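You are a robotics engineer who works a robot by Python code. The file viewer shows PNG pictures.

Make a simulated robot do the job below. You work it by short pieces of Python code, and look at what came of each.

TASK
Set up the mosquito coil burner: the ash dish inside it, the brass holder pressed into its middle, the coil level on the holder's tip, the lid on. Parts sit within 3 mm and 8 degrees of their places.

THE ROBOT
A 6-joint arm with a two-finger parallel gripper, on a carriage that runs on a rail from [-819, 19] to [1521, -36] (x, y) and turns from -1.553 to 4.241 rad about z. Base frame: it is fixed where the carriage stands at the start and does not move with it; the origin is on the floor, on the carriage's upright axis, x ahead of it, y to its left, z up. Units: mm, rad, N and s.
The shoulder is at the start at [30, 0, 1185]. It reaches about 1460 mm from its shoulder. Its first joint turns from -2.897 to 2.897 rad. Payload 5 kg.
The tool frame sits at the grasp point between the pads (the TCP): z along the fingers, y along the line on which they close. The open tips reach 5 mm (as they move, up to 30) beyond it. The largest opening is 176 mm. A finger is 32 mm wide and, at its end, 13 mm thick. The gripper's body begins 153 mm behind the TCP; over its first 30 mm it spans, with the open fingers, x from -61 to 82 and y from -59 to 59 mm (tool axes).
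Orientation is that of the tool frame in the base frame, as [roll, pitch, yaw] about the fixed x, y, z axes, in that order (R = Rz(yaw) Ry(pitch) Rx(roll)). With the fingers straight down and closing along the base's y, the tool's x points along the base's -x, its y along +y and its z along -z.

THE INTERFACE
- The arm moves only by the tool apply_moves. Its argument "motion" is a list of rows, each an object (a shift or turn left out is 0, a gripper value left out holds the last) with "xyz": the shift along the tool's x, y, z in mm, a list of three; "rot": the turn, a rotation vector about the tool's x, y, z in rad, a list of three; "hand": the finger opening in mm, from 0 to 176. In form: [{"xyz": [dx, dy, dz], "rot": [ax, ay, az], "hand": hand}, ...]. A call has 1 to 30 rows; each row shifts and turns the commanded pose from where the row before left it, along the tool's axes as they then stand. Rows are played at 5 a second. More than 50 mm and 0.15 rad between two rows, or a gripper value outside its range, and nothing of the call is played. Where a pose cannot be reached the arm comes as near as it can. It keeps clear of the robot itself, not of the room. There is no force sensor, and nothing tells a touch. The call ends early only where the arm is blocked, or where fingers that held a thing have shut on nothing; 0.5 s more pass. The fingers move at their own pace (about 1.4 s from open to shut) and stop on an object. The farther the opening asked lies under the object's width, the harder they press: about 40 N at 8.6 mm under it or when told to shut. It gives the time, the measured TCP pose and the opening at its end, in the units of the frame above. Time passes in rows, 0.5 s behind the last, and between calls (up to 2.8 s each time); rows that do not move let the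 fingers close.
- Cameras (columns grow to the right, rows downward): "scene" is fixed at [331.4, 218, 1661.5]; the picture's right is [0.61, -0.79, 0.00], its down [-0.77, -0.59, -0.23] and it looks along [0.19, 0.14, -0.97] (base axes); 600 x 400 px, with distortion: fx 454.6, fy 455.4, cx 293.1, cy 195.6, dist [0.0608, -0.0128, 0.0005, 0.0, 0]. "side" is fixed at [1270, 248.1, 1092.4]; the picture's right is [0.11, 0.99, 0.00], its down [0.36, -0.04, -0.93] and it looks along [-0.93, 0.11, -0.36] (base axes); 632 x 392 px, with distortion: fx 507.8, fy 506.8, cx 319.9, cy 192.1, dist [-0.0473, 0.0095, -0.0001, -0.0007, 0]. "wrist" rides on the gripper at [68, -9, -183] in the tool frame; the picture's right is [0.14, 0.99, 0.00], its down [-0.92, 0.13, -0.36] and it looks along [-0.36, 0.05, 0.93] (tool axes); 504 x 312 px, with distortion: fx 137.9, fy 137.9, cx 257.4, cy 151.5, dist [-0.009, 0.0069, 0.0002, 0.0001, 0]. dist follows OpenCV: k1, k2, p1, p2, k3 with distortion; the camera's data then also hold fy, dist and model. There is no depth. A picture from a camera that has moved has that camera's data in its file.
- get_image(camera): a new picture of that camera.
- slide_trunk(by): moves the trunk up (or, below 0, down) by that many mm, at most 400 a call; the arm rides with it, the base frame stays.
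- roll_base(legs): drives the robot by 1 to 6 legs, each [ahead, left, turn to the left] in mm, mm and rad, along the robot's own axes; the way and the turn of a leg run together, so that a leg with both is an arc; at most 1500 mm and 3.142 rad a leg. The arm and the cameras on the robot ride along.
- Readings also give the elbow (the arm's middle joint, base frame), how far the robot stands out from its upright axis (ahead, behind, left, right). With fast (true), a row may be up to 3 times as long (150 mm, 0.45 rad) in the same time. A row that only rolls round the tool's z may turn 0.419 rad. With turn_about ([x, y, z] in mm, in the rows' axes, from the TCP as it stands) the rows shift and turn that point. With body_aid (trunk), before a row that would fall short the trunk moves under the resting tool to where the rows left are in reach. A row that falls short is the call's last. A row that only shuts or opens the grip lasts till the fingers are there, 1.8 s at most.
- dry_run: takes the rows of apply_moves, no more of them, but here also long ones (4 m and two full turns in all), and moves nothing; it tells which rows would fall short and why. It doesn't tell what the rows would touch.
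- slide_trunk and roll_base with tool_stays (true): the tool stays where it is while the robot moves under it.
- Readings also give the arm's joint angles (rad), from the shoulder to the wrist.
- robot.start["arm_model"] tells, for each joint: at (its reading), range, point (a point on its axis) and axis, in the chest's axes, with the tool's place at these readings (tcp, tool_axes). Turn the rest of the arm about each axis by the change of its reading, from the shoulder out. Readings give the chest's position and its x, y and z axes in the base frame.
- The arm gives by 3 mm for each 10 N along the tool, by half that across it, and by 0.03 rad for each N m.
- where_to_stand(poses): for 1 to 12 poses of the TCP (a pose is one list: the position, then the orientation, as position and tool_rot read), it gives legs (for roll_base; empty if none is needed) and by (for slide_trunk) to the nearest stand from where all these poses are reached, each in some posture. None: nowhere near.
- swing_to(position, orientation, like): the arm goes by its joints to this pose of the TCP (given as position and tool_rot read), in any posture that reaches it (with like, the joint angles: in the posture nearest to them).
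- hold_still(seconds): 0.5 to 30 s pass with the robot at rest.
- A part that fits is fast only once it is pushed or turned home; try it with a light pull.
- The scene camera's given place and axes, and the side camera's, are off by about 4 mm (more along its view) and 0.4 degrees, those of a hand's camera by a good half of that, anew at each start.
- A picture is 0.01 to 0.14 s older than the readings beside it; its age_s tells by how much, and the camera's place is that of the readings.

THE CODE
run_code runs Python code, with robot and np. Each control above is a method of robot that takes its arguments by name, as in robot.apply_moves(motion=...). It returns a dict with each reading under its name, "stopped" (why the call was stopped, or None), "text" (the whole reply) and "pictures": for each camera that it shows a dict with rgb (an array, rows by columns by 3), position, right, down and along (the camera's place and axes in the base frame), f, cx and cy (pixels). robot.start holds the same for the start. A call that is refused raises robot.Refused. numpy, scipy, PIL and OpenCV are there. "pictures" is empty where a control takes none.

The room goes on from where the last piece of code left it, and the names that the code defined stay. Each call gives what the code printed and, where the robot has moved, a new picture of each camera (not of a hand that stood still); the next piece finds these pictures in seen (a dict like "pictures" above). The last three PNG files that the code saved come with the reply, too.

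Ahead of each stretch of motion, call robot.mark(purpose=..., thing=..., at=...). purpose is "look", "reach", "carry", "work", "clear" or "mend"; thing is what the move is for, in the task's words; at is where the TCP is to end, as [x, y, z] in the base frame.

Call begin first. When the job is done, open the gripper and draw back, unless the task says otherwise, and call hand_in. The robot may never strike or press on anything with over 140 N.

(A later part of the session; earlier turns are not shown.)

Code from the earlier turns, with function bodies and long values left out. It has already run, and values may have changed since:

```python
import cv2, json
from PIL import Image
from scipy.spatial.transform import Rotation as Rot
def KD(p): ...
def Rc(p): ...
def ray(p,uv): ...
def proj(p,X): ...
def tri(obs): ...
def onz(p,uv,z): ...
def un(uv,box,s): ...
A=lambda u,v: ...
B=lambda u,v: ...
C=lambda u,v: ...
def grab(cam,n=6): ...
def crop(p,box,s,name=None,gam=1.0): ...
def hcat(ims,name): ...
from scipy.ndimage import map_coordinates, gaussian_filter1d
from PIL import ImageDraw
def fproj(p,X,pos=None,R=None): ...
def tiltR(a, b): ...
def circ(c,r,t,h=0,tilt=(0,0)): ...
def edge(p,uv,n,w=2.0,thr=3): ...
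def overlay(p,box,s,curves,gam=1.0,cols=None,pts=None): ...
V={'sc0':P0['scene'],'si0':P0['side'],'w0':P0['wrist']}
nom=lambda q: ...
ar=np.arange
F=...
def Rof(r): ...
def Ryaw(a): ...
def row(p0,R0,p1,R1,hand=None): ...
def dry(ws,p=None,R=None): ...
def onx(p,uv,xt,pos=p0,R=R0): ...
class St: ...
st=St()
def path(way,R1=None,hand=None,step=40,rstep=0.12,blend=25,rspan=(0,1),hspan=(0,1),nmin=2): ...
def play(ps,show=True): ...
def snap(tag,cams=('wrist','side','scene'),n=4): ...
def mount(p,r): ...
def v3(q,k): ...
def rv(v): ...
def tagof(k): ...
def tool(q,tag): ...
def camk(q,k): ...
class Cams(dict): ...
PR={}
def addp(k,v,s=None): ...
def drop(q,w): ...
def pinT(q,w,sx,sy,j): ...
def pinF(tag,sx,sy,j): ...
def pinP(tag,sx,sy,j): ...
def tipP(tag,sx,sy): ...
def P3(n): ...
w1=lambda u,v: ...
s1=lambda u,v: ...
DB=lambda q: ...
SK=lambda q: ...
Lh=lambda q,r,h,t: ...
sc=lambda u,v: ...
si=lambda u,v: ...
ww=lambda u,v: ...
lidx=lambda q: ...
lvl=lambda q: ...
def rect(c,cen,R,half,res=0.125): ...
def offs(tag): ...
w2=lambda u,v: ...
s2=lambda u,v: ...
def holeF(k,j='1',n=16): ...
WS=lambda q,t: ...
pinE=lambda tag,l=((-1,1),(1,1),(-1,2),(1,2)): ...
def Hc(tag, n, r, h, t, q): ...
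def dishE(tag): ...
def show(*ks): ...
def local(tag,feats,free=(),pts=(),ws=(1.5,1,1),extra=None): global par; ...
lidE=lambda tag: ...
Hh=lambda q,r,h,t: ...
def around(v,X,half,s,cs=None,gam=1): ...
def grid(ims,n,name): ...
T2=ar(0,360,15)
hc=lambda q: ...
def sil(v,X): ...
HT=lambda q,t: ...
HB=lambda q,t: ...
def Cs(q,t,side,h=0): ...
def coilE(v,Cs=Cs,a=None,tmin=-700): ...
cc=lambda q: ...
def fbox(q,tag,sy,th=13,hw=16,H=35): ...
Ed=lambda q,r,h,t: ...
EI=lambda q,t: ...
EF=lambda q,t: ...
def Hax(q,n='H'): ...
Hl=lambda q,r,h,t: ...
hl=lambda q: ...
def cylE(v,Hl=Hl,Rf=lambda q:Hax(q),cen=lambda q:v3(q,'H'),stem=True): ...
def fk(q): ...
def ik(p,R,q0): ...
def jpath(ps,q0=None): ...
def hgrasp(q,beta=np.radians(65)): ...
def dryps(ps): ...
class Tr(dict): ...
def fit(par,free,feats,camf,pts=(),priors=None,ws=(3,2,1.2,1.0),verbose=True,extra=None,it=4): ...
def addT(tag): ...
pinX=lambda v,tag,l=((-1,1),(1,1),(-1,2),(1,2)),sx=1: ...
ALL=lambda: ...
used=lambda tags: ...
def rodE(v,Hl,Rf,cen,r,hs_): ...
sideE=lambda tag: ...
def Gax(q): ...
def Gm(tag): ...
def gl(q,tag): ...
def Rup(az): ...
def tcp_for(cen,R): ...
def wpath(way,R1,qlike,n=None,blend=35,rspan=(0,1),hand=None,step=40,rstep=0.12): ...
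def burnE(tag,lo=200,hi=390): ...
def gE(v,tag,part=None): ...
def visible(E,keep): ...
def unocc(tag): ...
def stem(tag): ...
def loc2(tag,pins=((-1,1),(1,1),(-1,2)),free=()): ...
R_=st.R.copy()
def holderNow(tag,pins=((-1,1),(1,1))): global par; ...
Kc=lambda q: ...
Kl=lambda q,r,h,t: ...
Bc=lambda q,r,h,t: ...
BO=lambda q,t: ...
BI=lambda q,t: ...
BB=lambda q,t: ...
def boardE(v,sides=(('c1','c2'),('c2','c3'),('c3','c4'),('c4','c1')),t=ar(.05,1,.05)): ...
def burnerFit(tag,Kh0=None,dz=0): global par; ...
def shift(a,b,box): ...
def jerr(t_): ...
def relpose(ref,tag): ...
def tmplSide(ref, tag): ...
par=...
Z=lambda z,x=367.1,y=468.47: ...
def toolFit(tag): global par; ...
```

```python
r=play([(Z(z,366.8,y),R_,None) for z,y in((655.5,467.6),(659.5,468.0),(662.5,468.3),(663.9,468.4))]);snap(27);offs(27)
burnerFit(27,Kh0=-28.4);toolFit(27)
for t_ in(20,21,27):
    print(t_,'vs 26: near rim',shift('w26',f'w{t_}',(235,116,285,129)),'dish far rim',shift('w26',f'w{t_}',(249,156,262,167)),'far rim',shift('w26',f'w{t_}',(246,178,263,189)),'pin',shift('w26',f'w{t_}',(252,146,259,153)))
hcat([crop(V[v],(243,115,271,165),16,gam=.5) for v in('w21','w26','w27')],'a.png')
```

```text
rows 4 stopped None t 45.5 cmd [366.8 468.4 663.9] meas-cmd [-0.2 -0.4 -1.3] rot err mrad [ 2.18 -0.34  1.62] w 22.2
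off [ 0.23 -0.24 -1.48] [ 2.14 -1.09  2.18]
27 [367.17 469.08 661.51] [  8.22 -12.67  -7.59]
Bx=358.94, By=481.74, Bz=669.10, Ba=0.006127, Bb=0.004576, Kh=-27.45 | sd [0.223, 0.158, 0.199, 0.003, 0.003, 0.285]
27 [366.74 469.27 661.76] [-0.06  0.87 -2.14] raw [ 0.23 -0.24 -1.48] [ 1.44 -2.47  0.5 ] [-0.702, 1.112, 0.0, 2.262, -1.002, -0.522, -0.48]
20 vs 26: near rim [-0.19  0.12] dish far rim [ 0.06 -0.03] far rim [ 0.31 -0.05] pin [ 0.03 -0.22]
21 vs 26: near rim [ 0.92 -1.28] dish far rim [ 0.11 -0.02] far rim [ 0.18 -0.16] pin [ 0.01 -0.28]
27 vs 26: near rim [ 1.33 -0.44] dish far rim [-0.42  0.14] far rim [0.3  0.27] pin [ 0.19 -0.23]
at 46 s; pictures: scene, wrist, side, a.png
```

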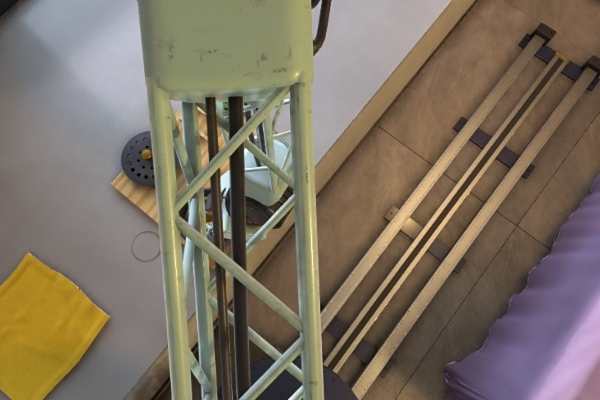

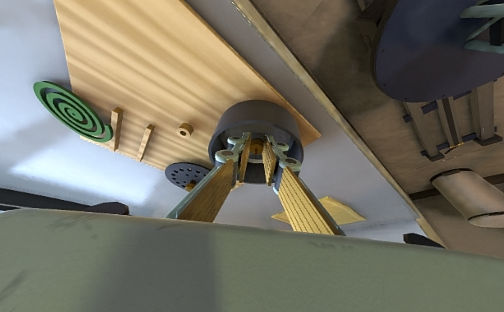

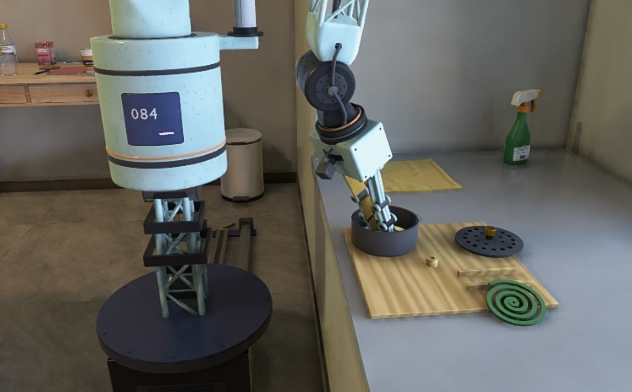

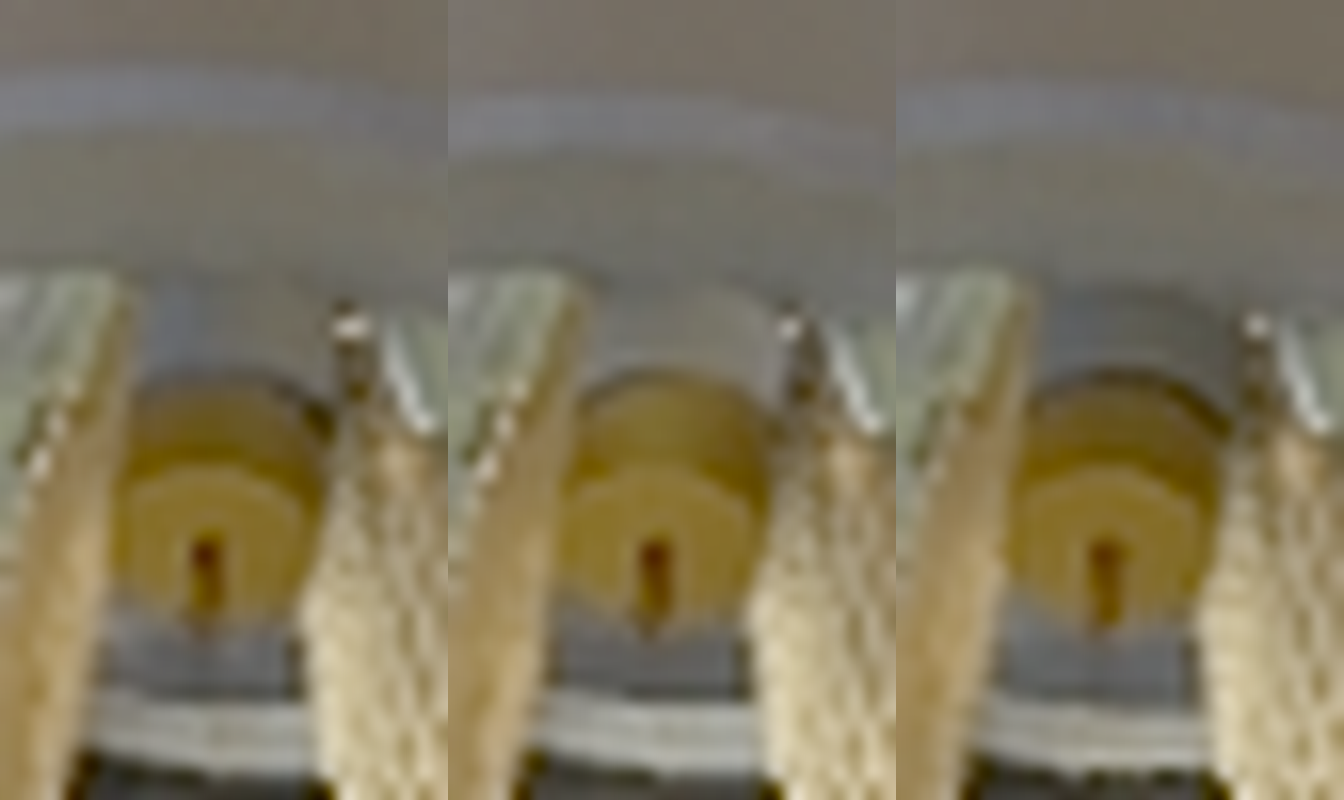

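```python
robot.mark(purpose='clear',thing='brass holder',at=[367,468,728])
r=play([(Z(663.4,366.8,468.4),R_,None),(Z(663.4,366.8,468.4),R_,31)]+path([[367,468.4,729]],step=24));snap(28);offs(28)
addT(28);addp('T28w',0,1)
hcat([crop(V['w28'],(232,95,282,150),14,gam=.6),crop(V['si28'],(360,195,420,250),14,gam=.6)],'a.png')
```

```text
rows 6 stopped None t 47.3 cmd [367.  468.4 729. ] meas-cmd [ 1.7 -2.2  0. ] rot err mrad [-1.47 -5.83 -1.64] w 30.4
off [ 1.76 -1.39  0.46] [-0.83 -4.63  0.78]
at 47 s; pictures: scene, wrist, side, a.png
```

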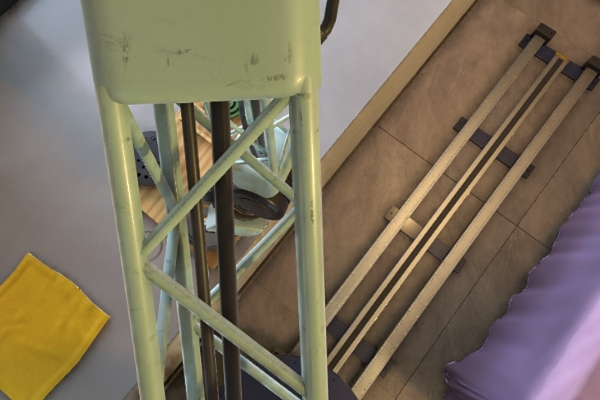

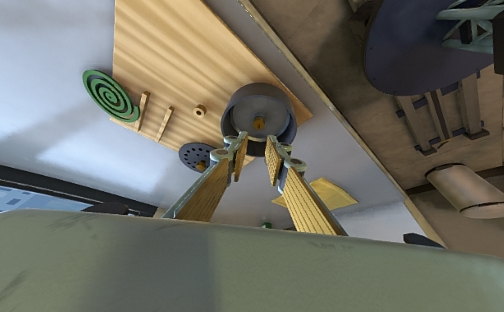

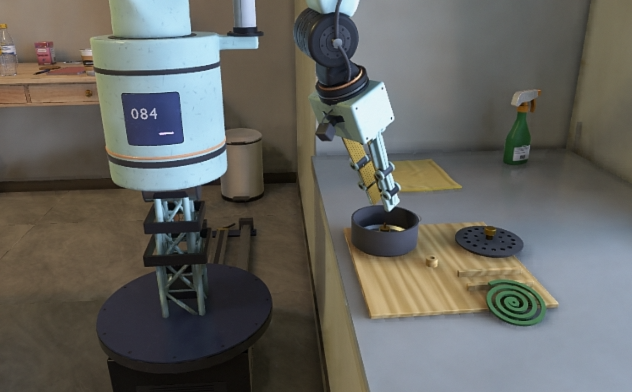

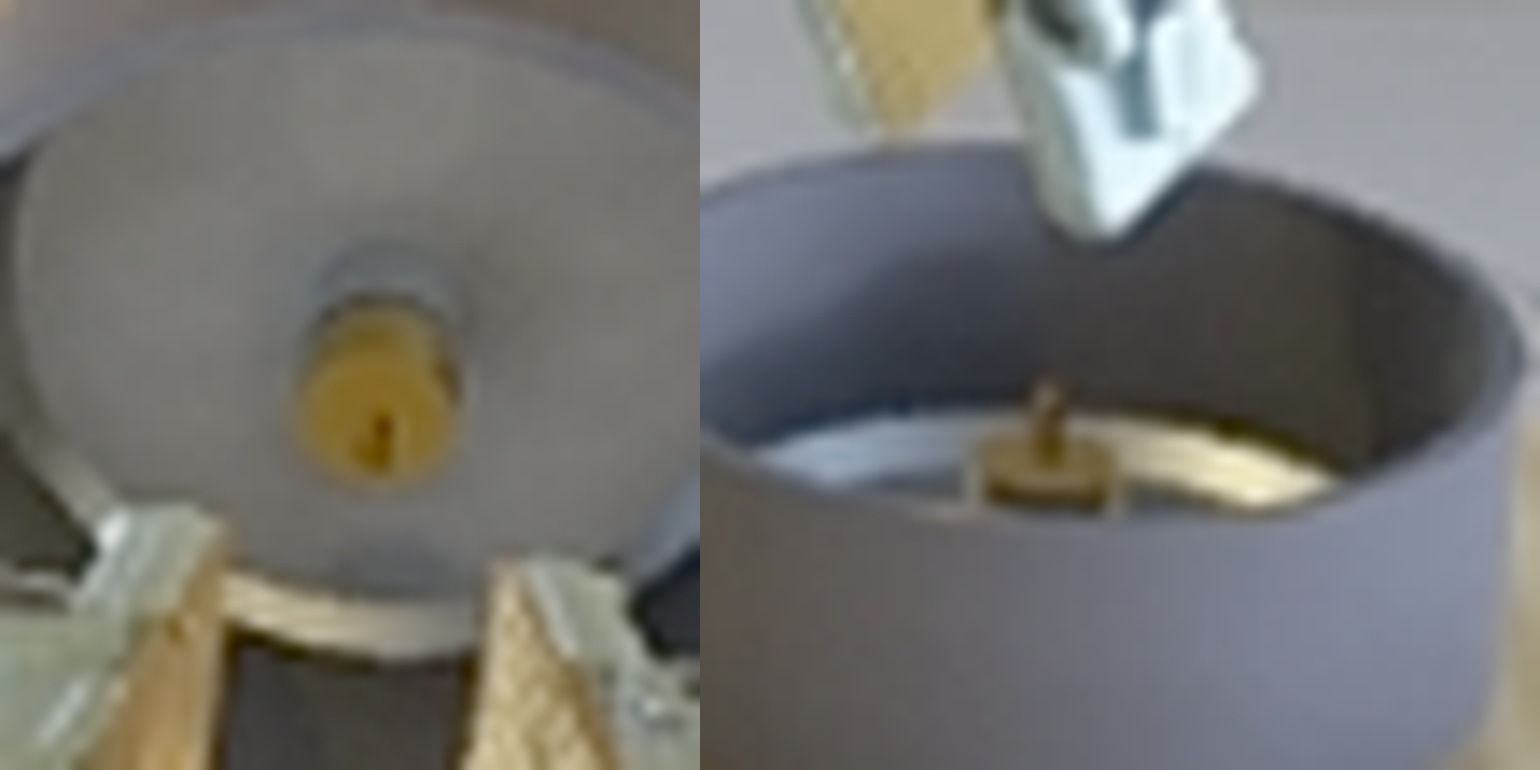

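```python
tag=28;w='w28';s='si28'
par.update(Bx=358.4,By=481,Bz=669.3,Ba=0,Bb=0,Kh=-28.4)
KT=lambda q,t:Bc(q,q['hr'],q['Kh']+6,t)
fe28=pinX(s,tag)+[(w,WS,ar(0,360,40))]+coilE(w)+boardE(w,(('c2','c3'),),ar(.1,.95,.05))+[(w,BI,np.r_[ar(220,370,6),ar(110,135,5)]),(w,BB,ar(245,360,6)),(w,BO,np.r_[ar(110,135,5),ar(205,225,6),ar(20,35,6)]),(s,BO,np.r_[ar(90,135,6),ar(175,260,6)]),(s,BB,ar(-90,60,8)),(w,KT,ar(30,220,20))]
par=fit(par,addT(28)+['T28w','Bx','By','Bz','Kh'],fe28,Cams,(),PR,ws=(2,1.2,1))
kc=lambda q:[KT(q,T2),Bc(q,q['hr'],q['Kh']-6,T2),np.concatenate([Bc(q,0,q['Kh']+6+h,0) for h in(0,5,10,12)])]
Xp=Bc(par,0,par['Kh']+10,0)
ims=[around('w28',Xp,11,22,kc(par),gam=.6),around('si28',Xp,11,22,kc(par),gam=.6),around('si28',Xp,11,22,gam=.6)]
def raw(v,X,h,s,gam=1):
    c=camk(par,v);u=np.round(fproj(c,X)[0]).astype(int);a=V[v]['rgb'][u[1]-h:u[1]+h,u[0]-h:u[0]+h]
    return Image.fromarray((255*(a/255.)**gam).astype(np.uint8)).resize((2*h*s,2*h*s),Image.NEAREST)
ims+=[raw('si28',Xp,8,30,.6),raw('si0',v3(par,'ht')+[0,0,6],8,30),raw('w3',v3(par,'ht')+[0,0,6],8,30),raw('w11',Hl(par,0,12,0),8,30),raw('si0',v3(par,'cc'),8,30),raw('w3',v3(par,'cc'),8,30)]
grid(ims,3,'a.png')
lin=lambda a:((a/255.+.055)/1.055)**2.4
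for v in('sc0','si0','w2','w3','w12','w13','w16','w17','w20','w25','w28'):
    c=camk(par,v);g=np.arange(-7,7,.1);X_,Y_=np.meshgrid(g,g);Pn=np.c_[X_.ravel(),Y_.ravel(),0*X_.ravel()]@tiltR(par['ca'],par['cb']).T+v3(par,'cc')
    uv=fproj(c,Pn);I=map_coordinates(lin(V[v]['rgbf'][...,1]),[uv[:,1],uv[:,0]],order=1);rr=np.hypot(X_,Y_).ravel()
    bg=np.median(I[(rr>4.2)&(rr<5.5)]);A_=((1-I/bg)[rr<4.8]).sum()*.01;print(v,'hole dia >=',round(2*np.sqrt(max(A_,0)/np.pi),2),'min',round((I[rr<3].min()/bg),2))
grid([around(v,v3(par,'cc'),12,20) for v in('w13','w17','w20','w25','w28','w8')],3,'b.png')
```

```text
T28px=-0.59±0.20, T28py=0.31±0.12, T28pz=0.38±0.16, T28rx=0.0006±0.0007, T28ry=-0.0004±0.0007, T28rz=-0.0003±0.0007, T28w=0.53±0.44, Bx=358.91±0.21, By=480.61±0.14, Bz=669.79±0.18, Kh=-28.45±0.51
rms [1.0, 1.0, 0.5, 0.4, 0.6, 0.7, 0.7, 2.4, 1.0, 0.4, 0.7, 0.7, 1.9, 1.0]
sc0 hole dia >= 4.48 min 0.27
si0 hole dia >= 4.74 min 0.12
w2 hole dia >= 4.88 min 0.09
w3 hole dia >= 4.75 min 0.05
w12 hole dia >= 4.42 min 0.1
w13 hole dia >= 4.63 min 0.37
w16 hole dia >= 4.55 min 0.11
w17 hole dia >= 4.47 min 0.17
w20 hole dia >= 4.61 min 0.17
w25 hole dia >= 4.8 min 0.11
w28 hole dia >= 4.86 min 0.12
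at 47 s; pictures: a.png, b.png
```

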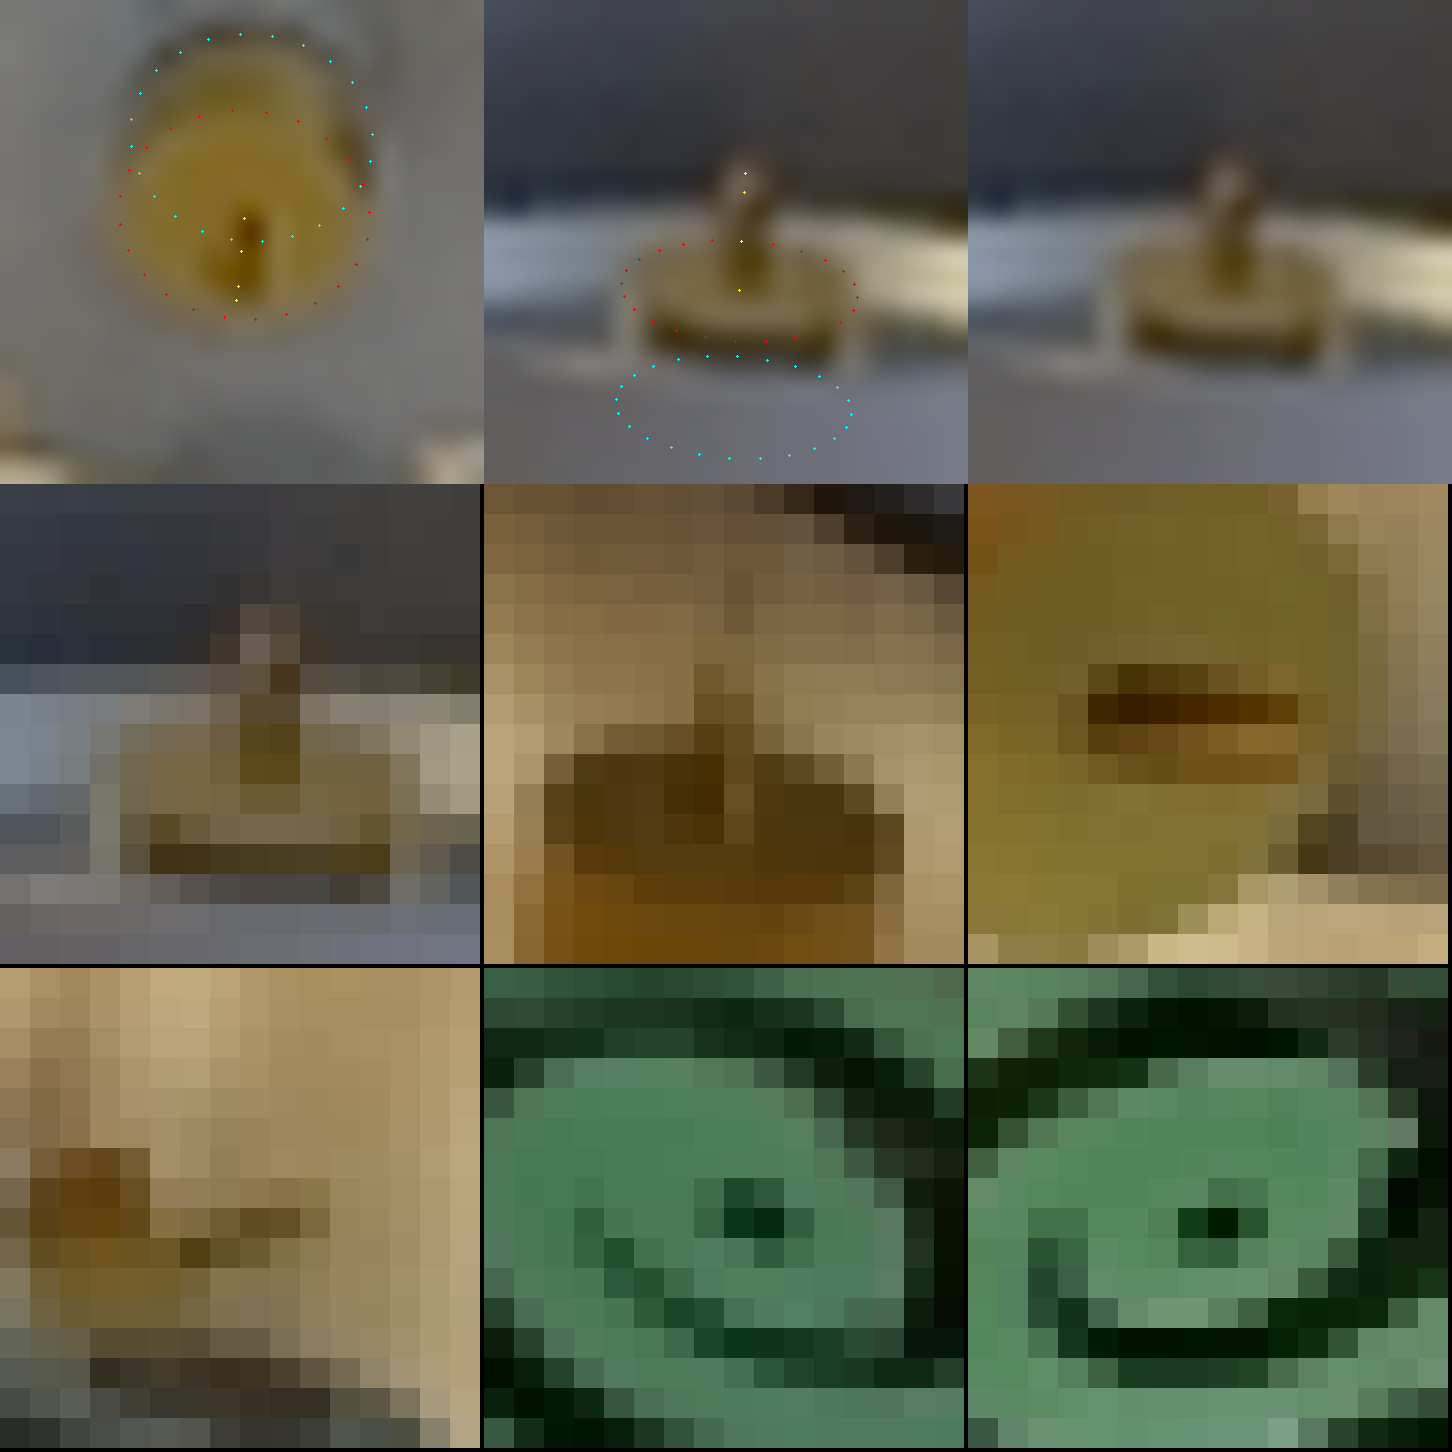

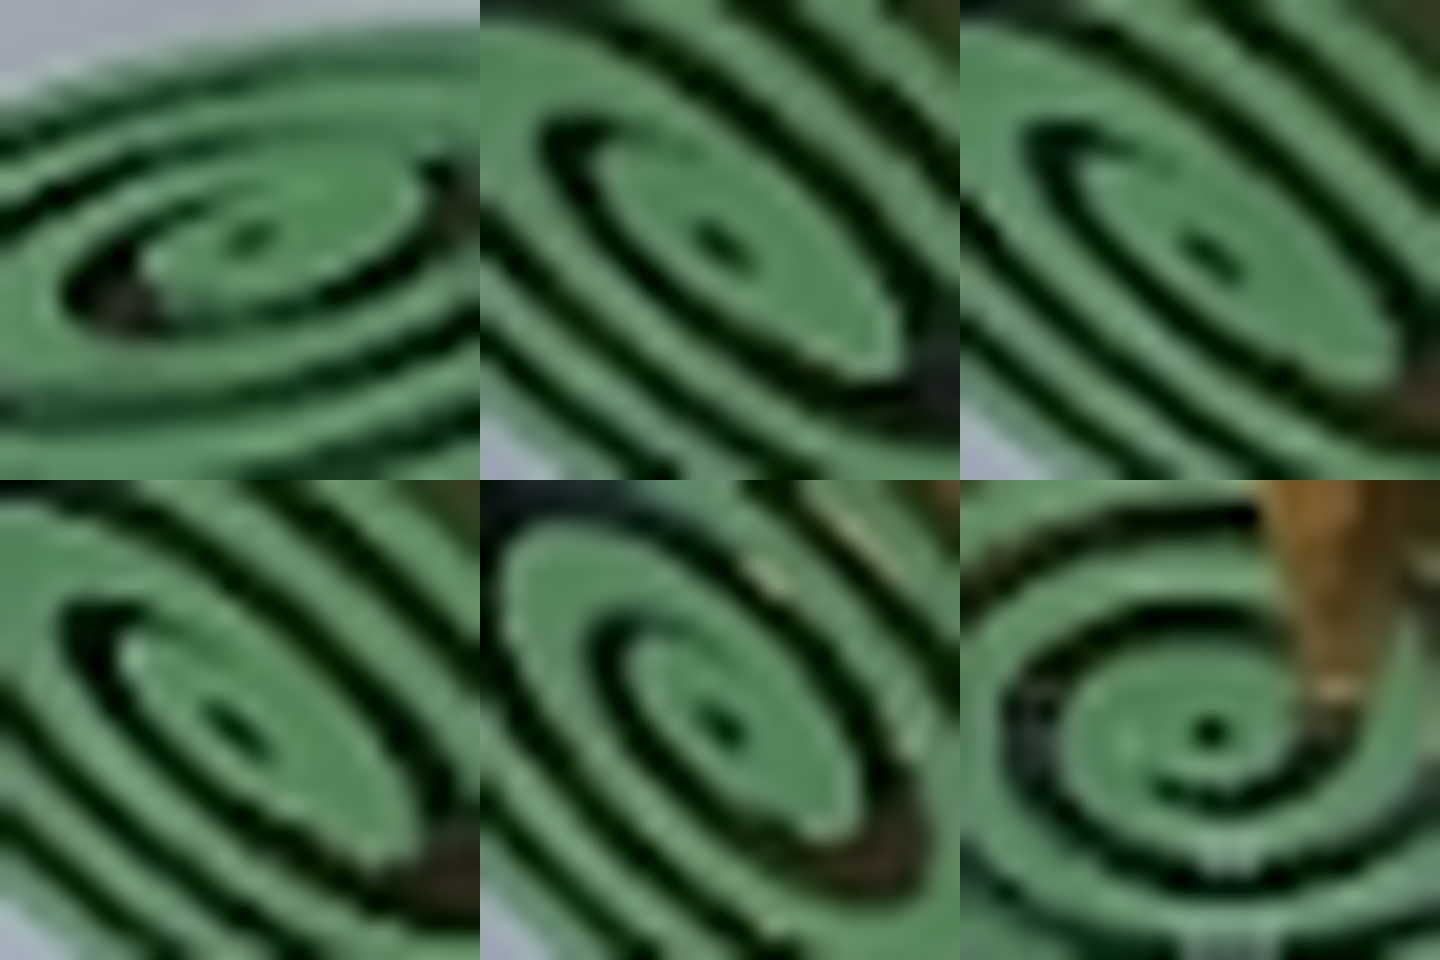

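```python
def fingerPts(kind):
    xs=np.linspace(-16,16,33);P_=[]
    if kind=='box':
        for h in ar(0,36,.5):
            for y in(0,13): P_+=[(x,y,h) for x in xs]
    else:
        for h in ar(0,36,.5):
            P_+=[(x,0,h) for x in xs]
            if h>4: P_+=[(x,11,h) for x in xs]
        for a_ in np.radians(ar(-90,91,15)): P_+=[(x,7.7+5.3*np.cos(a_),4.8+5.3*np.sin(a_)) for x in xs]
    for h in ar(9,40,.5): P_+=[(x,15+(h-10)*.25,h) for x in np.linspace(-8,8,9)]
    for a_ in np.radians(ar(-90,91,15)): P_+=[(x,18+11*np.cos(a_),44.4+11*np.sin(a_)) for x in(-17.5,0,17.5)]
    return np.array(P_)
FP={k:fingerPts(k) for k in('box','vis')}
rout=lambda th:par['cr0']+par['cw']/2+par['cp']*th/360
def cgrasp(th,beta,u0=3.5,roll=1.5,d=0.):
    # tool pose in the coil frame (origin: hole, top face); A is the -y finger
    t=np.radians(th);e=np.array([np.cos(t),np.sin(t),0]);u=np.array([-np.sin(t),np.cos(t),0]);n=np.array([0,0,1.]);b_=np.radians(beta)
    z=-(n*np.cos(b_)+u*np.sin(b_));y=-e;R=np.c_[np.cross(y,z),y,z]
    R=rv(-u*np.radians(roll))@R
    rA=rout(th)+.05;rB=rout(th-180)+.05;w=rA+rB
    corner=rA*e+u0*u-(par['cth']+d)*n
    return corner-R@np.array([-16,-w/2,par['gtz']-drop(par,w)]),R,w,e,u
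def fing(p,R,w,kind):
    zt=par['gtz']-drop(par,w);f=FP[kind]
    return [np.c_[f[:,0],sy*(w/2+f[:,1]),zt-f[:,2]]@R.T+p for sy in(-1,1)]
def clear(th,beta,alpha,depth,kind,dw=0,**k):
    p,R,w,e,u=cgrasp(th,beta,**k);Ra=rv(-u*np.radians(alpha));o=[]
    for X in fing(p,R,w+dw,kind):
        Y=(X+[0,0,par['cth']])@Ra.T-[0,0,depth];r_=np.hypot(Y[:,0],Y[:,1]);dr=63.7-r_;dz=Y[:,2]
        o.append(np.where((dr>0)&(dz>0),np.hypot(dr,dz),np.maximum(dr,dz)).min())
    return np.round(o,1)
tail=np.array([[r_*np.cos(np.radians(a_)),r_*np.sin(np.radians(a_)),h] for a_ in(203,206.5) for r_ in np.linspace(49,56.5,6) for h in(0,-2,-4.4)])
for beta,th,u0 in((0,48,16),(12,40,6),(20,37,3.5),(25,37,3.5),(35,38,3)):
    p,R,w,e,u=cgrasp(th,beta,u0);L=(tail-p)@R
    print('beta',beta,'w',round(w,1),'tail gap',round((-16-L[:,0]).min(),1))
    for al in(0,3,5,7,9): print('   alpha',al,[(dp,tuple(map(float,clear(th,beta,al,dp,'box',u0=u0))),tuple(map(float,clear(th,beta,al,dp,'vis',u0=u0)))) for dp in(12.5,15,22)])
```

```text
beta 0 w 93.7 tail gap 2.0
   alpha 0 [(12.5, (-1.9, 3.0), (-1.9, 3.0)), (15, (-2.4, 2.3), (-2.4, 2.3)), (22, (-3.6, 0.5), (-3.6, 0.5))]
   alpha 3 [(12.5, (-1.6, 1.4), (-1.2, 1.4)), (15, (-1.6, 0.6), (-1.2, 0.6)), (22, (-2.2, -1.2), (-2.2, -1.2))]
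   alpha 5 [(12.5, (-1.4, 0.3), (-0.9, 0.3)), (15, (-1.4, -0.4), (-0.9, -0.4)), (22, (-1.4, -2.3), (-1.4, -2.3))]
   alpha 7 [(12.5, (-1.2, -0.6), (-0.5, -0.6)), (15, (-1.2, -1.3), (-0.5, -1.3)), (22, (-1.2, -3.5), (-0.5, -3.5))]
   alpha 9 [(12.5, (-0.9, -1.5), (0.2, -1.5)), (15, (-0.9, -2.4), (-0.1, -2.4)), (22, (-0.9, -4.5), (-0.1, -4.5))]
beta 12 w 93.1 tail gap 3.9
   alpha 0 [(12.5, (-4.1, 2.1), (-3.2, 2.4)), (15, (-4.1, 2.1), (-3.6, 2.4)), (22, (-4.1, 1.0), (-3.6, 1.0))]
   alpha 3 [(12.5, (-2.7, 1.7), (-1.5, 1.7)), (15, (-3.7, 1.1), (-2.7, 1.1)), (22, (-3.7, -0.7), (-3.0, -0.7))]
   alpha 5 [(12.5, (-1.3, 0.7), (-0.4, 0.7)), (15, (-2.8, -0.0), (-1.7, -0.0)), (22, (-3.3, -1.7), (-2.5, -1.7))]
   alpha 7 [(12.5, (0.0, -0.3), (1.4, -0.3)), (15, (-1.3, -1.0), (-0.4, -1.0)), (22, (-2.9, -2.8), (-2.0, -2.8))]
   alpha 9 [(12.5, (1.2, -1.1), (2.1, -1.1)), (15, (0.1, -1.8), (1.3, -1.8)), (22, (-2.4, -3.9), (-1.4, -3.9))]
beta 20 w 92.9 tail gap 2.8
   alpha 0 [(12.5, (-2.7, 1.6), (-1.4, 2.2)), (15, (-4.0, 1.6), (-2.8, 2.2)), (22, (-4.4, 1.6), (-3.7, 1.6))]
   alpha 3 [(12.5, (-1.0, 1.3), (0.3, 1.6)), (15, (-2.2, 1.3), (-0.8, 1.6)), (22, (-3.8, -0.4), (-2.9, -0.4))]
   alpha 5 [(12.5, (0.1, 1.1), (1.3, 1.3)), (15, (-0.9, 0.6), (0.5, 0.6)), (22, (-3.3, -1.5), (-2.1, -1.5))]
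   alpha 7 [(12.5, (1.1, 0.3), (1.7, 0.3)), (15, (0.2, -0.5), (1.7, -0.5)), (22, (-2.7, -2.8), (-1.3, -2.8))]
   alpha 9 [(12.5, (1.5, -0.8), (2.3, -0.8)), (15, (1.5, -1.6), (2.1, -1.6)), (22, (-1.4, -4.2), (-0.3, -4.2))]
beta 25 w 92.9 tail gap 2.0
   alpha 0 [(12.5, (-1.6, 2.0), (-0.6, 2.9)), (15, (-2.7, 2.0), (-1.3, 2.6)), (22, (-3.9, 1.4), (-3.1, 1.4))]
   alpha 3 [(12.5, (-0.2, 1.5), (0.9, 2.0)), (15, (-1.0, 1.5), (0.3, 1.7)), (22, (-3.2, -0.6), (-2.0, -0.6))]
   alpha 5 [(12.5, (0.8, 1.3), (1.3, 1.4)), (15, (0.1, 0.4), (1.3, 0.4)), (22, (-2.6, -1.8), (-1.1, -1.8))]
   alpha 7 [(12.5, (1.1, 0.2), (1.6, 0.2)), (15, (1.1, -0.7), (1.6, -0.7)), (22, (-1.3, -3.1), (0.1, -3.1))]
   alpha 9 [(12.5, (1.5, -0.9), (2.2, -0.9)), (15, (1.5, -1.8), (2.1, -1.8)), (22, (-0.1, -5.4), (1.6, -5.4))]
beta 35 w 93.0 tail gap 1.6
   alpha 0 [(12.5, (-0.4, 3.9), (-0.2, 4.2)), (15, (-1.1, 2.8), (-1.1, 3.2)), (22, (-3.0, 0.5), (-2.9, 0.5))]
   alpha 3 [(12.5, (0.7, 2.0), (0.8, 2.3)), (15, (0.3, 1.2), (0.7, 1.2)), (22, (-1.3, -1.7), (-1.3, -1.7))]
   alpha 5 [(12.5, (0.9, 0.9), (1.1, 0.9)), (15, (0.9, -0.1), (1.1, -0.1)), (22, (-0.3, -3.9), (-0.3, -3.9))]
   alpha 7 [(12.5, (1.1, -0.4), (1.5, -0.4)), (15, (1.1, -1.3), (1.5, -1.3)), (22, (0.9, -6.2), (0.9, -6.2))]
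   alpha 9 [(12.5, (1.5, -1.5), (2.1, -1.5)), (15, (1.5, -2.4), (2.0, -2.4)), (22, (1.5, -8.2), (2.0, -8.2))]
at 47 s; pictures: none, as the robot has not moved
```

```python
def rectF(v,tag,sy,x0):
    T_,R=tool(par,tag);w=V[f'w{tag}']['w']+par.get(f'T{tag}w',0);zt=par['gtz']-drop(par,w);s=12
    yy,hh=np.meshgrid(ar(-4,28,1/s),ar(42,-4,-1/s));X=np.c_[x0+0*yy.ravel(),sy*(w/2+yy.ravel()),zt-hh.ravel()]@R.T+T_
    uv=fproj(camk(par,v),X).reshape(yy.shape+(2,)).astype(np.float32);im=Image.fromarray(cv2.remap(V[v]['rgb'],uv[...,0],uv[...,1],cv2.INTER_CUBIC));d=ImageDraw.Draw(im)
    for _,y,h in FP['vis'][np.abs(FP['vis'][:,0])<.1]: d.point(((y+4)*s,(42-h)*s),fill='red');d.ellipse([(y+4)*s-1,(42-h)*s-1,(y+4)*s+1,(42-h)*s+1],fill='red')
    return im
grid([rectF('si0',0,1,7),rectF('si0',0,-1,-7),rectF('si1',1,1,-7),rectF('si2',2,1,-7),rectF('si0',0,1,-15),rectF('si0',0,-1,-15),rectF('si1',1,1,-15),rectF('si2',2,1,-15)],4,'a.png')
def rectB(v,tag,sy,y0):
    T_,R=tool(par,tag);w=V[f'w{tag}']['w']+par.get(f'T{tag}w',0);zt=par['gtz']-drop(par,w);s=12
    xx,hh=np.meshgrid(ar(-21,21,1/s),ar(42,-4,-1/s));X=np.c_[xx.ravel(),sy*(w/2+y0+0*xx.ravel()),zt-hh.ravel()]@R.T+T_
    uv=fproj(camk(par,v),X).reshape(xx.shape+(2,)).astype(np.float32);im=Image.fromarray(cv2.remap(V[v]['rgb'],uv[...,0],uv[...,1],cv2.INTER_CUBIC));d=ImageDraw.Draw(im)
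    d.rectangle([5*s,0,37*s,42*s],outline='red');d.rectangle([13*s,0,29*s,33*s],outline='red');return im
grid([rectB('si12',12,-1,12),rectB('si28',28,-1,12),rectB('si15',15,-1,15),rectB('si0',0,-1,0),rectB('si12',12,1,0),rectB('si14',14,1,0)],3,'b.png')
```

```text
at 47 s; pictures: a.png, b.png
```

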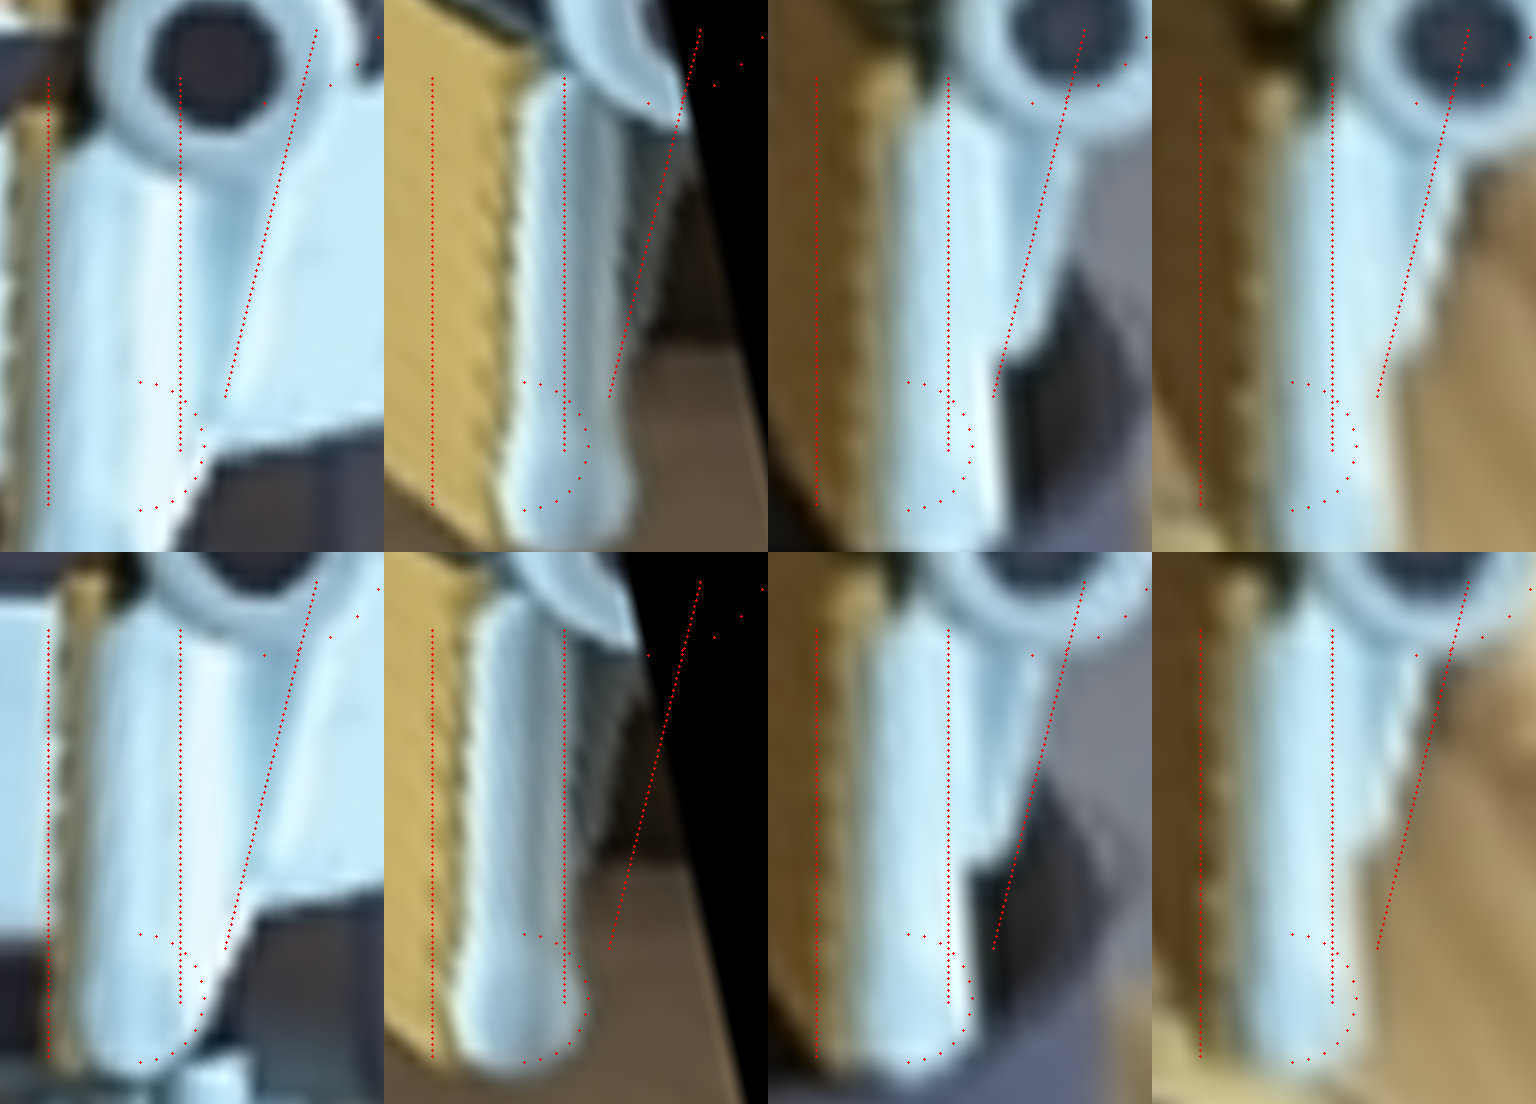

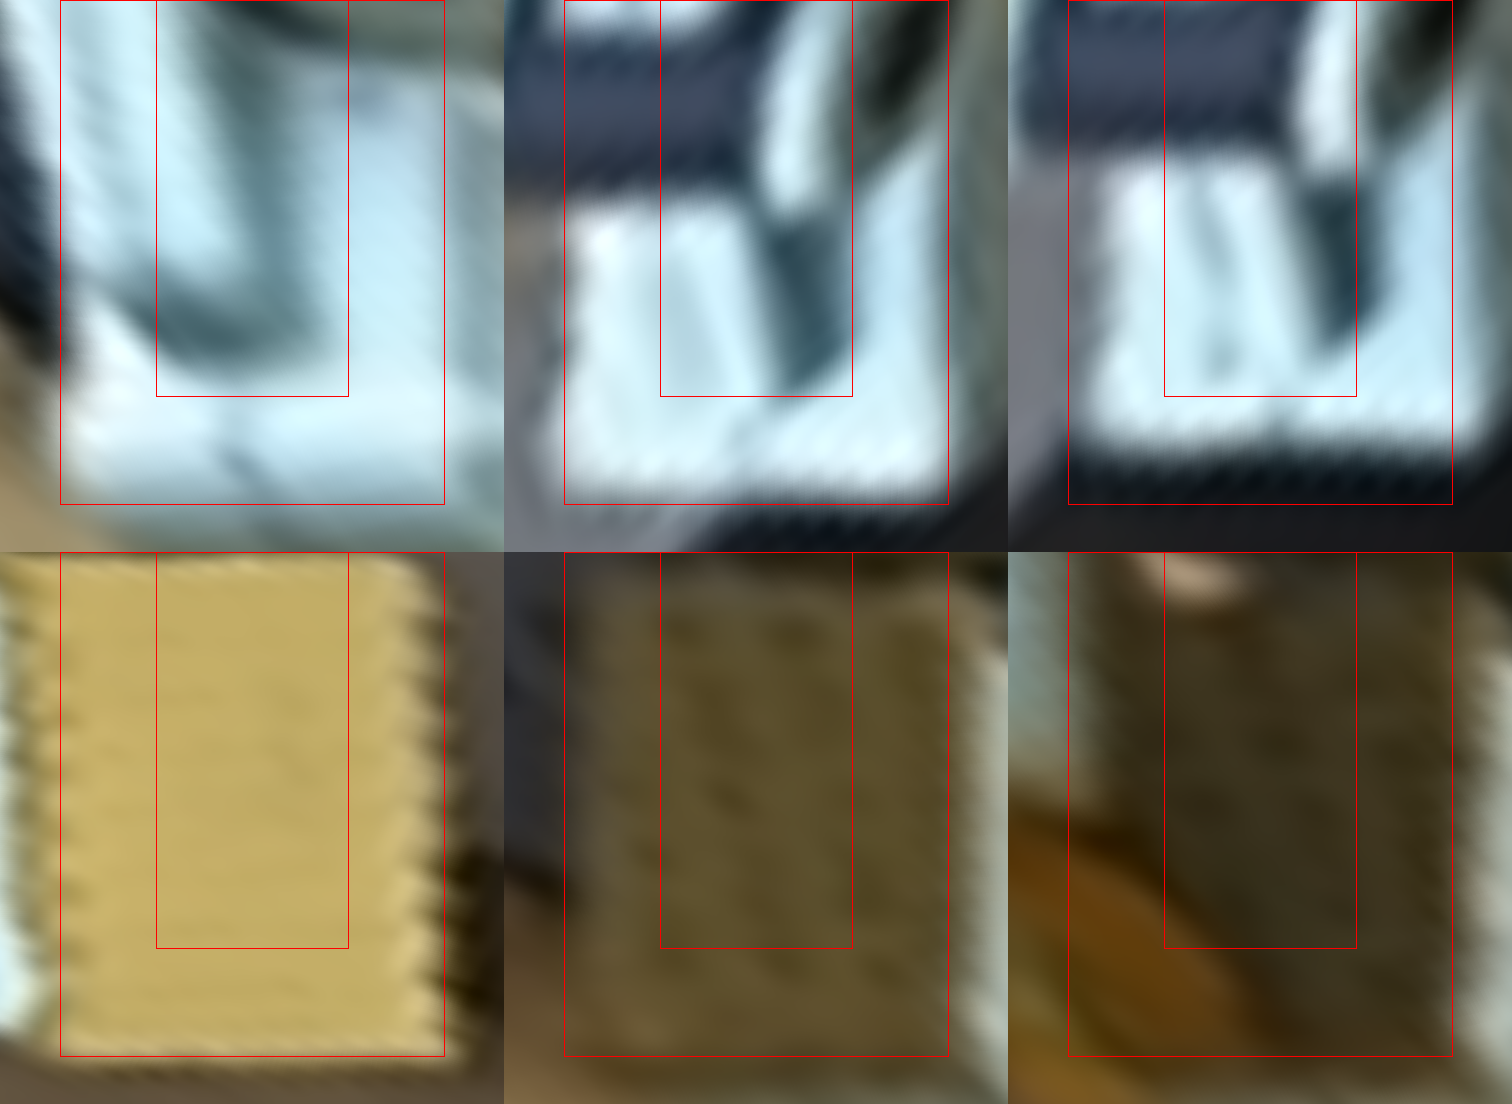

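```python
def fingerPts(kind):
    xs=np.linspace(-16,16,33);P_=[]
    for h in ar(0 if kind=='box' else 4,34,.7): P_+=[(x,13 if kind=='box' else 11.5,h) for x in(xs if h<.1 else(-16,16))]
    if kind!='box':
        for a_ in np.radians(ar(-90,91,15)): P_+=[(x,7.7+5.3*np.cos(a_),5+5.3*np.sin(a_)) for x in xs]
    for h in ar(11,40,.7): P_+=[(x,17+(h-12)*.27,h) for x in(np.linspace(-8,8,17) if h<11.1 else(-8,8))]
    for a_ in np.radians(ar(-90,91,15)): P_+=[(x,18+11*np.cos(a_),45+11*np.sin(a_)) for x in(-17.5,17.5)]
    return np.array(P_)
FP={k:fingerPts(k) for k in('box','vis')}
TZ=29.0
def cgrasp(th,beta,u0=3.5,roll=1.5,d=0.):
    t=np.radians(th);e=np.array([np.cos(t),np.sin(t),0]);u=np.array([-np.sin(t),np.cos(t),0]);n=np.array([0,0,1.]);b_=np.radians(beta);sg=1 if beta>=0 else -1
    z=-(n*np.cos(b_)+u*np.sin(b_));y=-e;R=np.c_[np.cross(y,z),y,z]
    R=rv(-u*np.radians(roll))@R
    rA=rout(th)+.05;rB=rout(th-180)+.05;w=rA+rB
    corner=rA*e+sg*u0*u-(par['cth']+d)*n
    return corner-R@np.array([-16*sg,-w/2,TZ-drop(par,w)]),R,w,e,u
def fing(p,R,w,kind):
    zt=TZ-drop(par,w);f=FP[kind]
    return [np.c_[f[:,0],sy*(w/2+f[:,1]),zt-f[:,2]]@R.T+p for sy in(-1,1)]
def clear(th,beta,alpha,depth,kind,dw=0,**k):
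    p,R,w,e,u=cgrasp(th,beta,**k);Ra=rv(-u*np.radians(alpha));o=[]
    for X in fing(p,R,w+dw,kind):
        Y=(X+[0,0,par['cth']])@Ra.T-[0,0,depth];r_=np.hypot(Y[:,0],Y[:,1]);dr=63.7-r_;dz=Y[:,2]
        o.append(np.where((dr>0)&(dz>0),np.hypot(dr,dz),np.maximum(dr,dz)).min())
    return np.array(o)
def quality(th,beta,**k):
    p,R,w,e,u=cgrasp(th,beta,**k);zt=TZ-drop(par,w);hs_=np.linspace(-par['cth'],0,45);ov=[]
    for c in(rout(th)*e+2.25*u,-rout(th-180)*e-2.25*u):
        L=(c+hs_[:,None]*[0,0,1]-p)@R;ov.append(((np.abs(L[:,0])<16)&(L[:,2]<zt)).mean()*par['cth'])
    L=(tail-p)@R;return ov+[np.maximum(np.abs(L[:,0])-16,L[:,2]-zt).min()]
for beta in(-40,-30,-22,22,30,36,42,50):
    best=[]
    for th in(36,38,40,43):
        for u0 in(-1,0,1,2,3,4,5):
            for roll in(-1.5,-.7,0,.7,1.5,2.2):
                qv=quality(th,beta,u0=u0,roll=roll)
                if min(qv[:2])<2.8 or qv[2]<2: continue
                for al in(2,3,4,5,6):
                    c=clear(th,beta,al,13.5,'box',u0=u0,roll=roll);best.append((round(c.min(),2),th,u0,roll,al,c.round(1),clear(th,beta,al,13.5,'vis',u0=u0,roll=roll).round(1),np.round(qv,1)))
    best.sort(key=lambda x:-x[0]);print(beta);[print('   ',*x) for x in best[:3]]
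```

```text
-40
    0.12 43 -1 1.5 3 [0.1 0.3] [0.9 0.3] [3.2 2.9 3.1]
    -0.08 43 -1 2.2 2 [-0.1  0.1] [0.8 0.1] [3.2 4.  2.2]
    -0.21 43 -1 1.5 2 [-0.2  0.9] [0.7 0.9] [3.2 2.9 3.1]
-30
-22
22
    -0.02 38 4 0.7 5 [-0.   0.2] [1.1 0.2] [3.5 2.9 3.3]
    -0.07 40 4 0.7 5 [-0.1  0.1] [1.1 0.1] [3.5 2.9 4.8]
    -0.15 36 2 0.7 6 [ 0.2 -0.1] [ 1.6 -0.1] [3.6 3.7 3.6]
30
    0.23 36 2 0.7 5 [0.7 0.2] [1.3 0.2] [3.8 3.  2.5]
    0.2 36 2 0.7 4 [0.2 0.8] [1.1 0.8] [3.8 3.  2.5]
    0.15 38 2 0.7 5 [0.6 0.1] [1.2 0.1] [3.8 3.  4. ]
36
    0.35 38 2 1.5 3 [0.5 0.4] [0.9 0.4] [3.9 3.6 2.3]
    0.28 40 2 1.5 3 [0.4 0.3] [0.8 0.3] [3.9 3.6 3.6]
    0.24 40 3 2.2 2 [0.4 0.2] [0.7 0.2] [3.7 4.  2.1]
42
    0.38 40 1 1.5 2 [0.4 0.7] [0.7 0.7] [2.9 3.7 3.2]
    0.26 43 1 1.5 2 [0.3 0.6] [0.6 0.6] [2.9 3.8 5. ]
    0.22 40 2 1.5 2 [0.2 0.6] [0.7 0.6] [4.  2.9 2.4]
50
    -0.23 43 1 1.5 2 [-0.2 -0. ] [ 0.6 -0. ] [3.2 2.9 3.1]
    -0.71 43 1 1.5 3 [ 0.1 -0.7] [ 0.7 -0.7] [3.2 2.9 3.1]
    -0.74 43 1 2.2 2 [-0.1 -0.7] [ 0.6 -0.7] [3.2 4.  2.2]
at 47 s; pictures: none, as the robot has not moved
```

```python
GK=dict(th=38.5,beta=30,u0=3.3,roll=1.3,d=-0.2)
def coilTool(q=None,**k):
    q=q or par;p,R,w,e,u=cgrasp(**{**GK,**k});Rc_=tiltR(q['ca'],q['cb']);return v3(q,'cc')+Rc_@p,Rc_@R,w,Rc_@e,Rc_@u,Rc_[:,2]
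pc,Rcg,wc,ec,uc,nc=coilTool();print(pc,wc,Rcg,quality(**GK))
zs=Cs(par,ar(-30,30,1.),1,-par['cth'])[:,2].min();print('sill',zs,'board',par['zb'])
for k in('box','vis'):
    for w_ in(wc,100): print(k,w_,[X[:,2].min().round(1) for X in fing(pc,Rcg,w_,k)],'B min x under 628',fing(pc,Rcg,w_,k)[1][fing(pc,Rcg,w_,k)[1][:,2]<628,0].min().round(1))
for dp in(11,12,13,14): print(dp,[(al,clear(GK['th'],30,al,dp,'box',u0=3.3,roll=1.3,d=-.2).round(1),clear(GK['th'],30,al,dp,'vis',u0=3.3,roll=1.3,d=-.2).round(1)) for al in(2,3,4)])
ims=[]
for v in('w3','sc0','w2'):
    im=rect(camk(par,v),np.array([565,610,627.]),np.eye(3),32,.125);d=ImageDraw.Draw(im)
    for x in(550,555,560): d.line([((x-565+32)*8,0),((x-565+32)*8,512)],fill='red')
    ims.append(im)
hcat(ims,'a.png')
ps,J=wpath([st.p+[40,30,12],pc+nc*85+[-30,-15,0],pc+nc*16],Rcg,[-.9,1.3,0,1.5,-.4,.7,-.9],rstep=0.10,hand=100,blend=40)
print(J);print(dryps(ps));print([round(min(X[:,2].min() for X in fing(p,R,100,'box'))) for p,R,_ in ps],[p[:2].round().tolist() for p,_,_ in ps])
print([round(float(np.linalg.norm(Rot.from_matrix(a[1].T@b[1]).as_rotvec())),3) for a,b in zip(ps,ps[1:])])
```

```text
[614.75 645.46 645.24] 92.99364668558991 [[ 0.62 -0.77  0.14]
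 [-0.69 -0.62 -0.38]
 [ 0.38  0.13 -0.92]] [np.float64(3.4361188694565), np.float64(2.958880137587542), np.float64(2.806643413945654)]
sill 606.2119969262333 board 613.3139528561001
box 92.99364668558991 [np.float64(607.1), np.float64(623.1)] B min x under 628 562.0
box 100 [np.float64(607.5), np.float64(624.4)] B min x under 628 559.4
vis 92.99364668558991 [np.float64(607.5), np.float64(622.1)] B min x under 628 562.0
vis 100 [np.float64(607.9), np.float64(623.4)] B min x under 628 559.5
11 [(2, array([0.3, 2.1]), array([0.7, 2.4])), (3, array([0.7, 1.7]), array([0.8, 1.8])), (4, array([0.8, 1.2]), array([1. , 1.2]))]
12 [(2, array([0.1, 1.9]), array([0.7, 2. ])), (3, array([0.5, 1.4]), array([0.8, 1.4])), (4, array([0.8, 0.8]), array([1. , 0.8]))]
13 [(2, array([-0.3,  1.7]), array([0.7, 1.7])), (3, array([0.3, 1. ]), array([0.8, 1. ])), (4, array([0.7, 0.4]), array([1. , 0.4]))]
14 [(2, array([-0.4,  1.3]), array([0.7, 1.3])), (3, array([-0. ,  0.7]), array([0.8, 0.7])), (4, array([0.5, 0.1]), array([1. , 0.1]))]
[[-0.73  0.98 -0.    2.29 -1.1  -0.43 -0.36]
 [-0.79  0.94 -0.    2.24 -1.03 -0.31 -0.42]
 [-0.84  0.93 -0.    2.17 -0.96 -0.16 -0.49]
 [-0.89  0.94 -0.    2.09 -0.89 -0.01 -0.56]
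 [-0.92  0.96 -0.    1.99 -0.82  0.13 -0.63]
 [-0.95  1.   -0.    1.88 -0.74  0.28 -0.7 ]
 [-0.96  1.03 -0.    1.75 -0.67  0.43 -0.77]
 [-0.96  1.09 -0.    1.61 -0.6   0.57 -0.84]
 [-0.96  1.17 -0.    1.45 -0.53  0.72 -0.91]
 [-0.96  1.25 -0.    1.31 -0.47  0.85 -0.97]
 [-0.96  1.28  0.    1.25 -0.44  0.9  -0.99]]
every row is in reach
[701, 705, 705, 704, 702, 700, 699, 696, 671, 637, 623] [[377.0, 476.0], [402.0, 494.0], [432.0, 516.0], [463.0, 536.0], [494.0, 557.0], [525.0, 578.0], [555.0, 599.0], [586.0, 619.0], [607.0, 635.0], [615.0, 643.0], [618.0, 645.0]]
[0.138, 0.143, 0.125, 0.109, 0.096, 0.084, 0.076, 0.082, 0.08, 0.032]
at 47 s; pictures: scene, wrist, side, a.png
```

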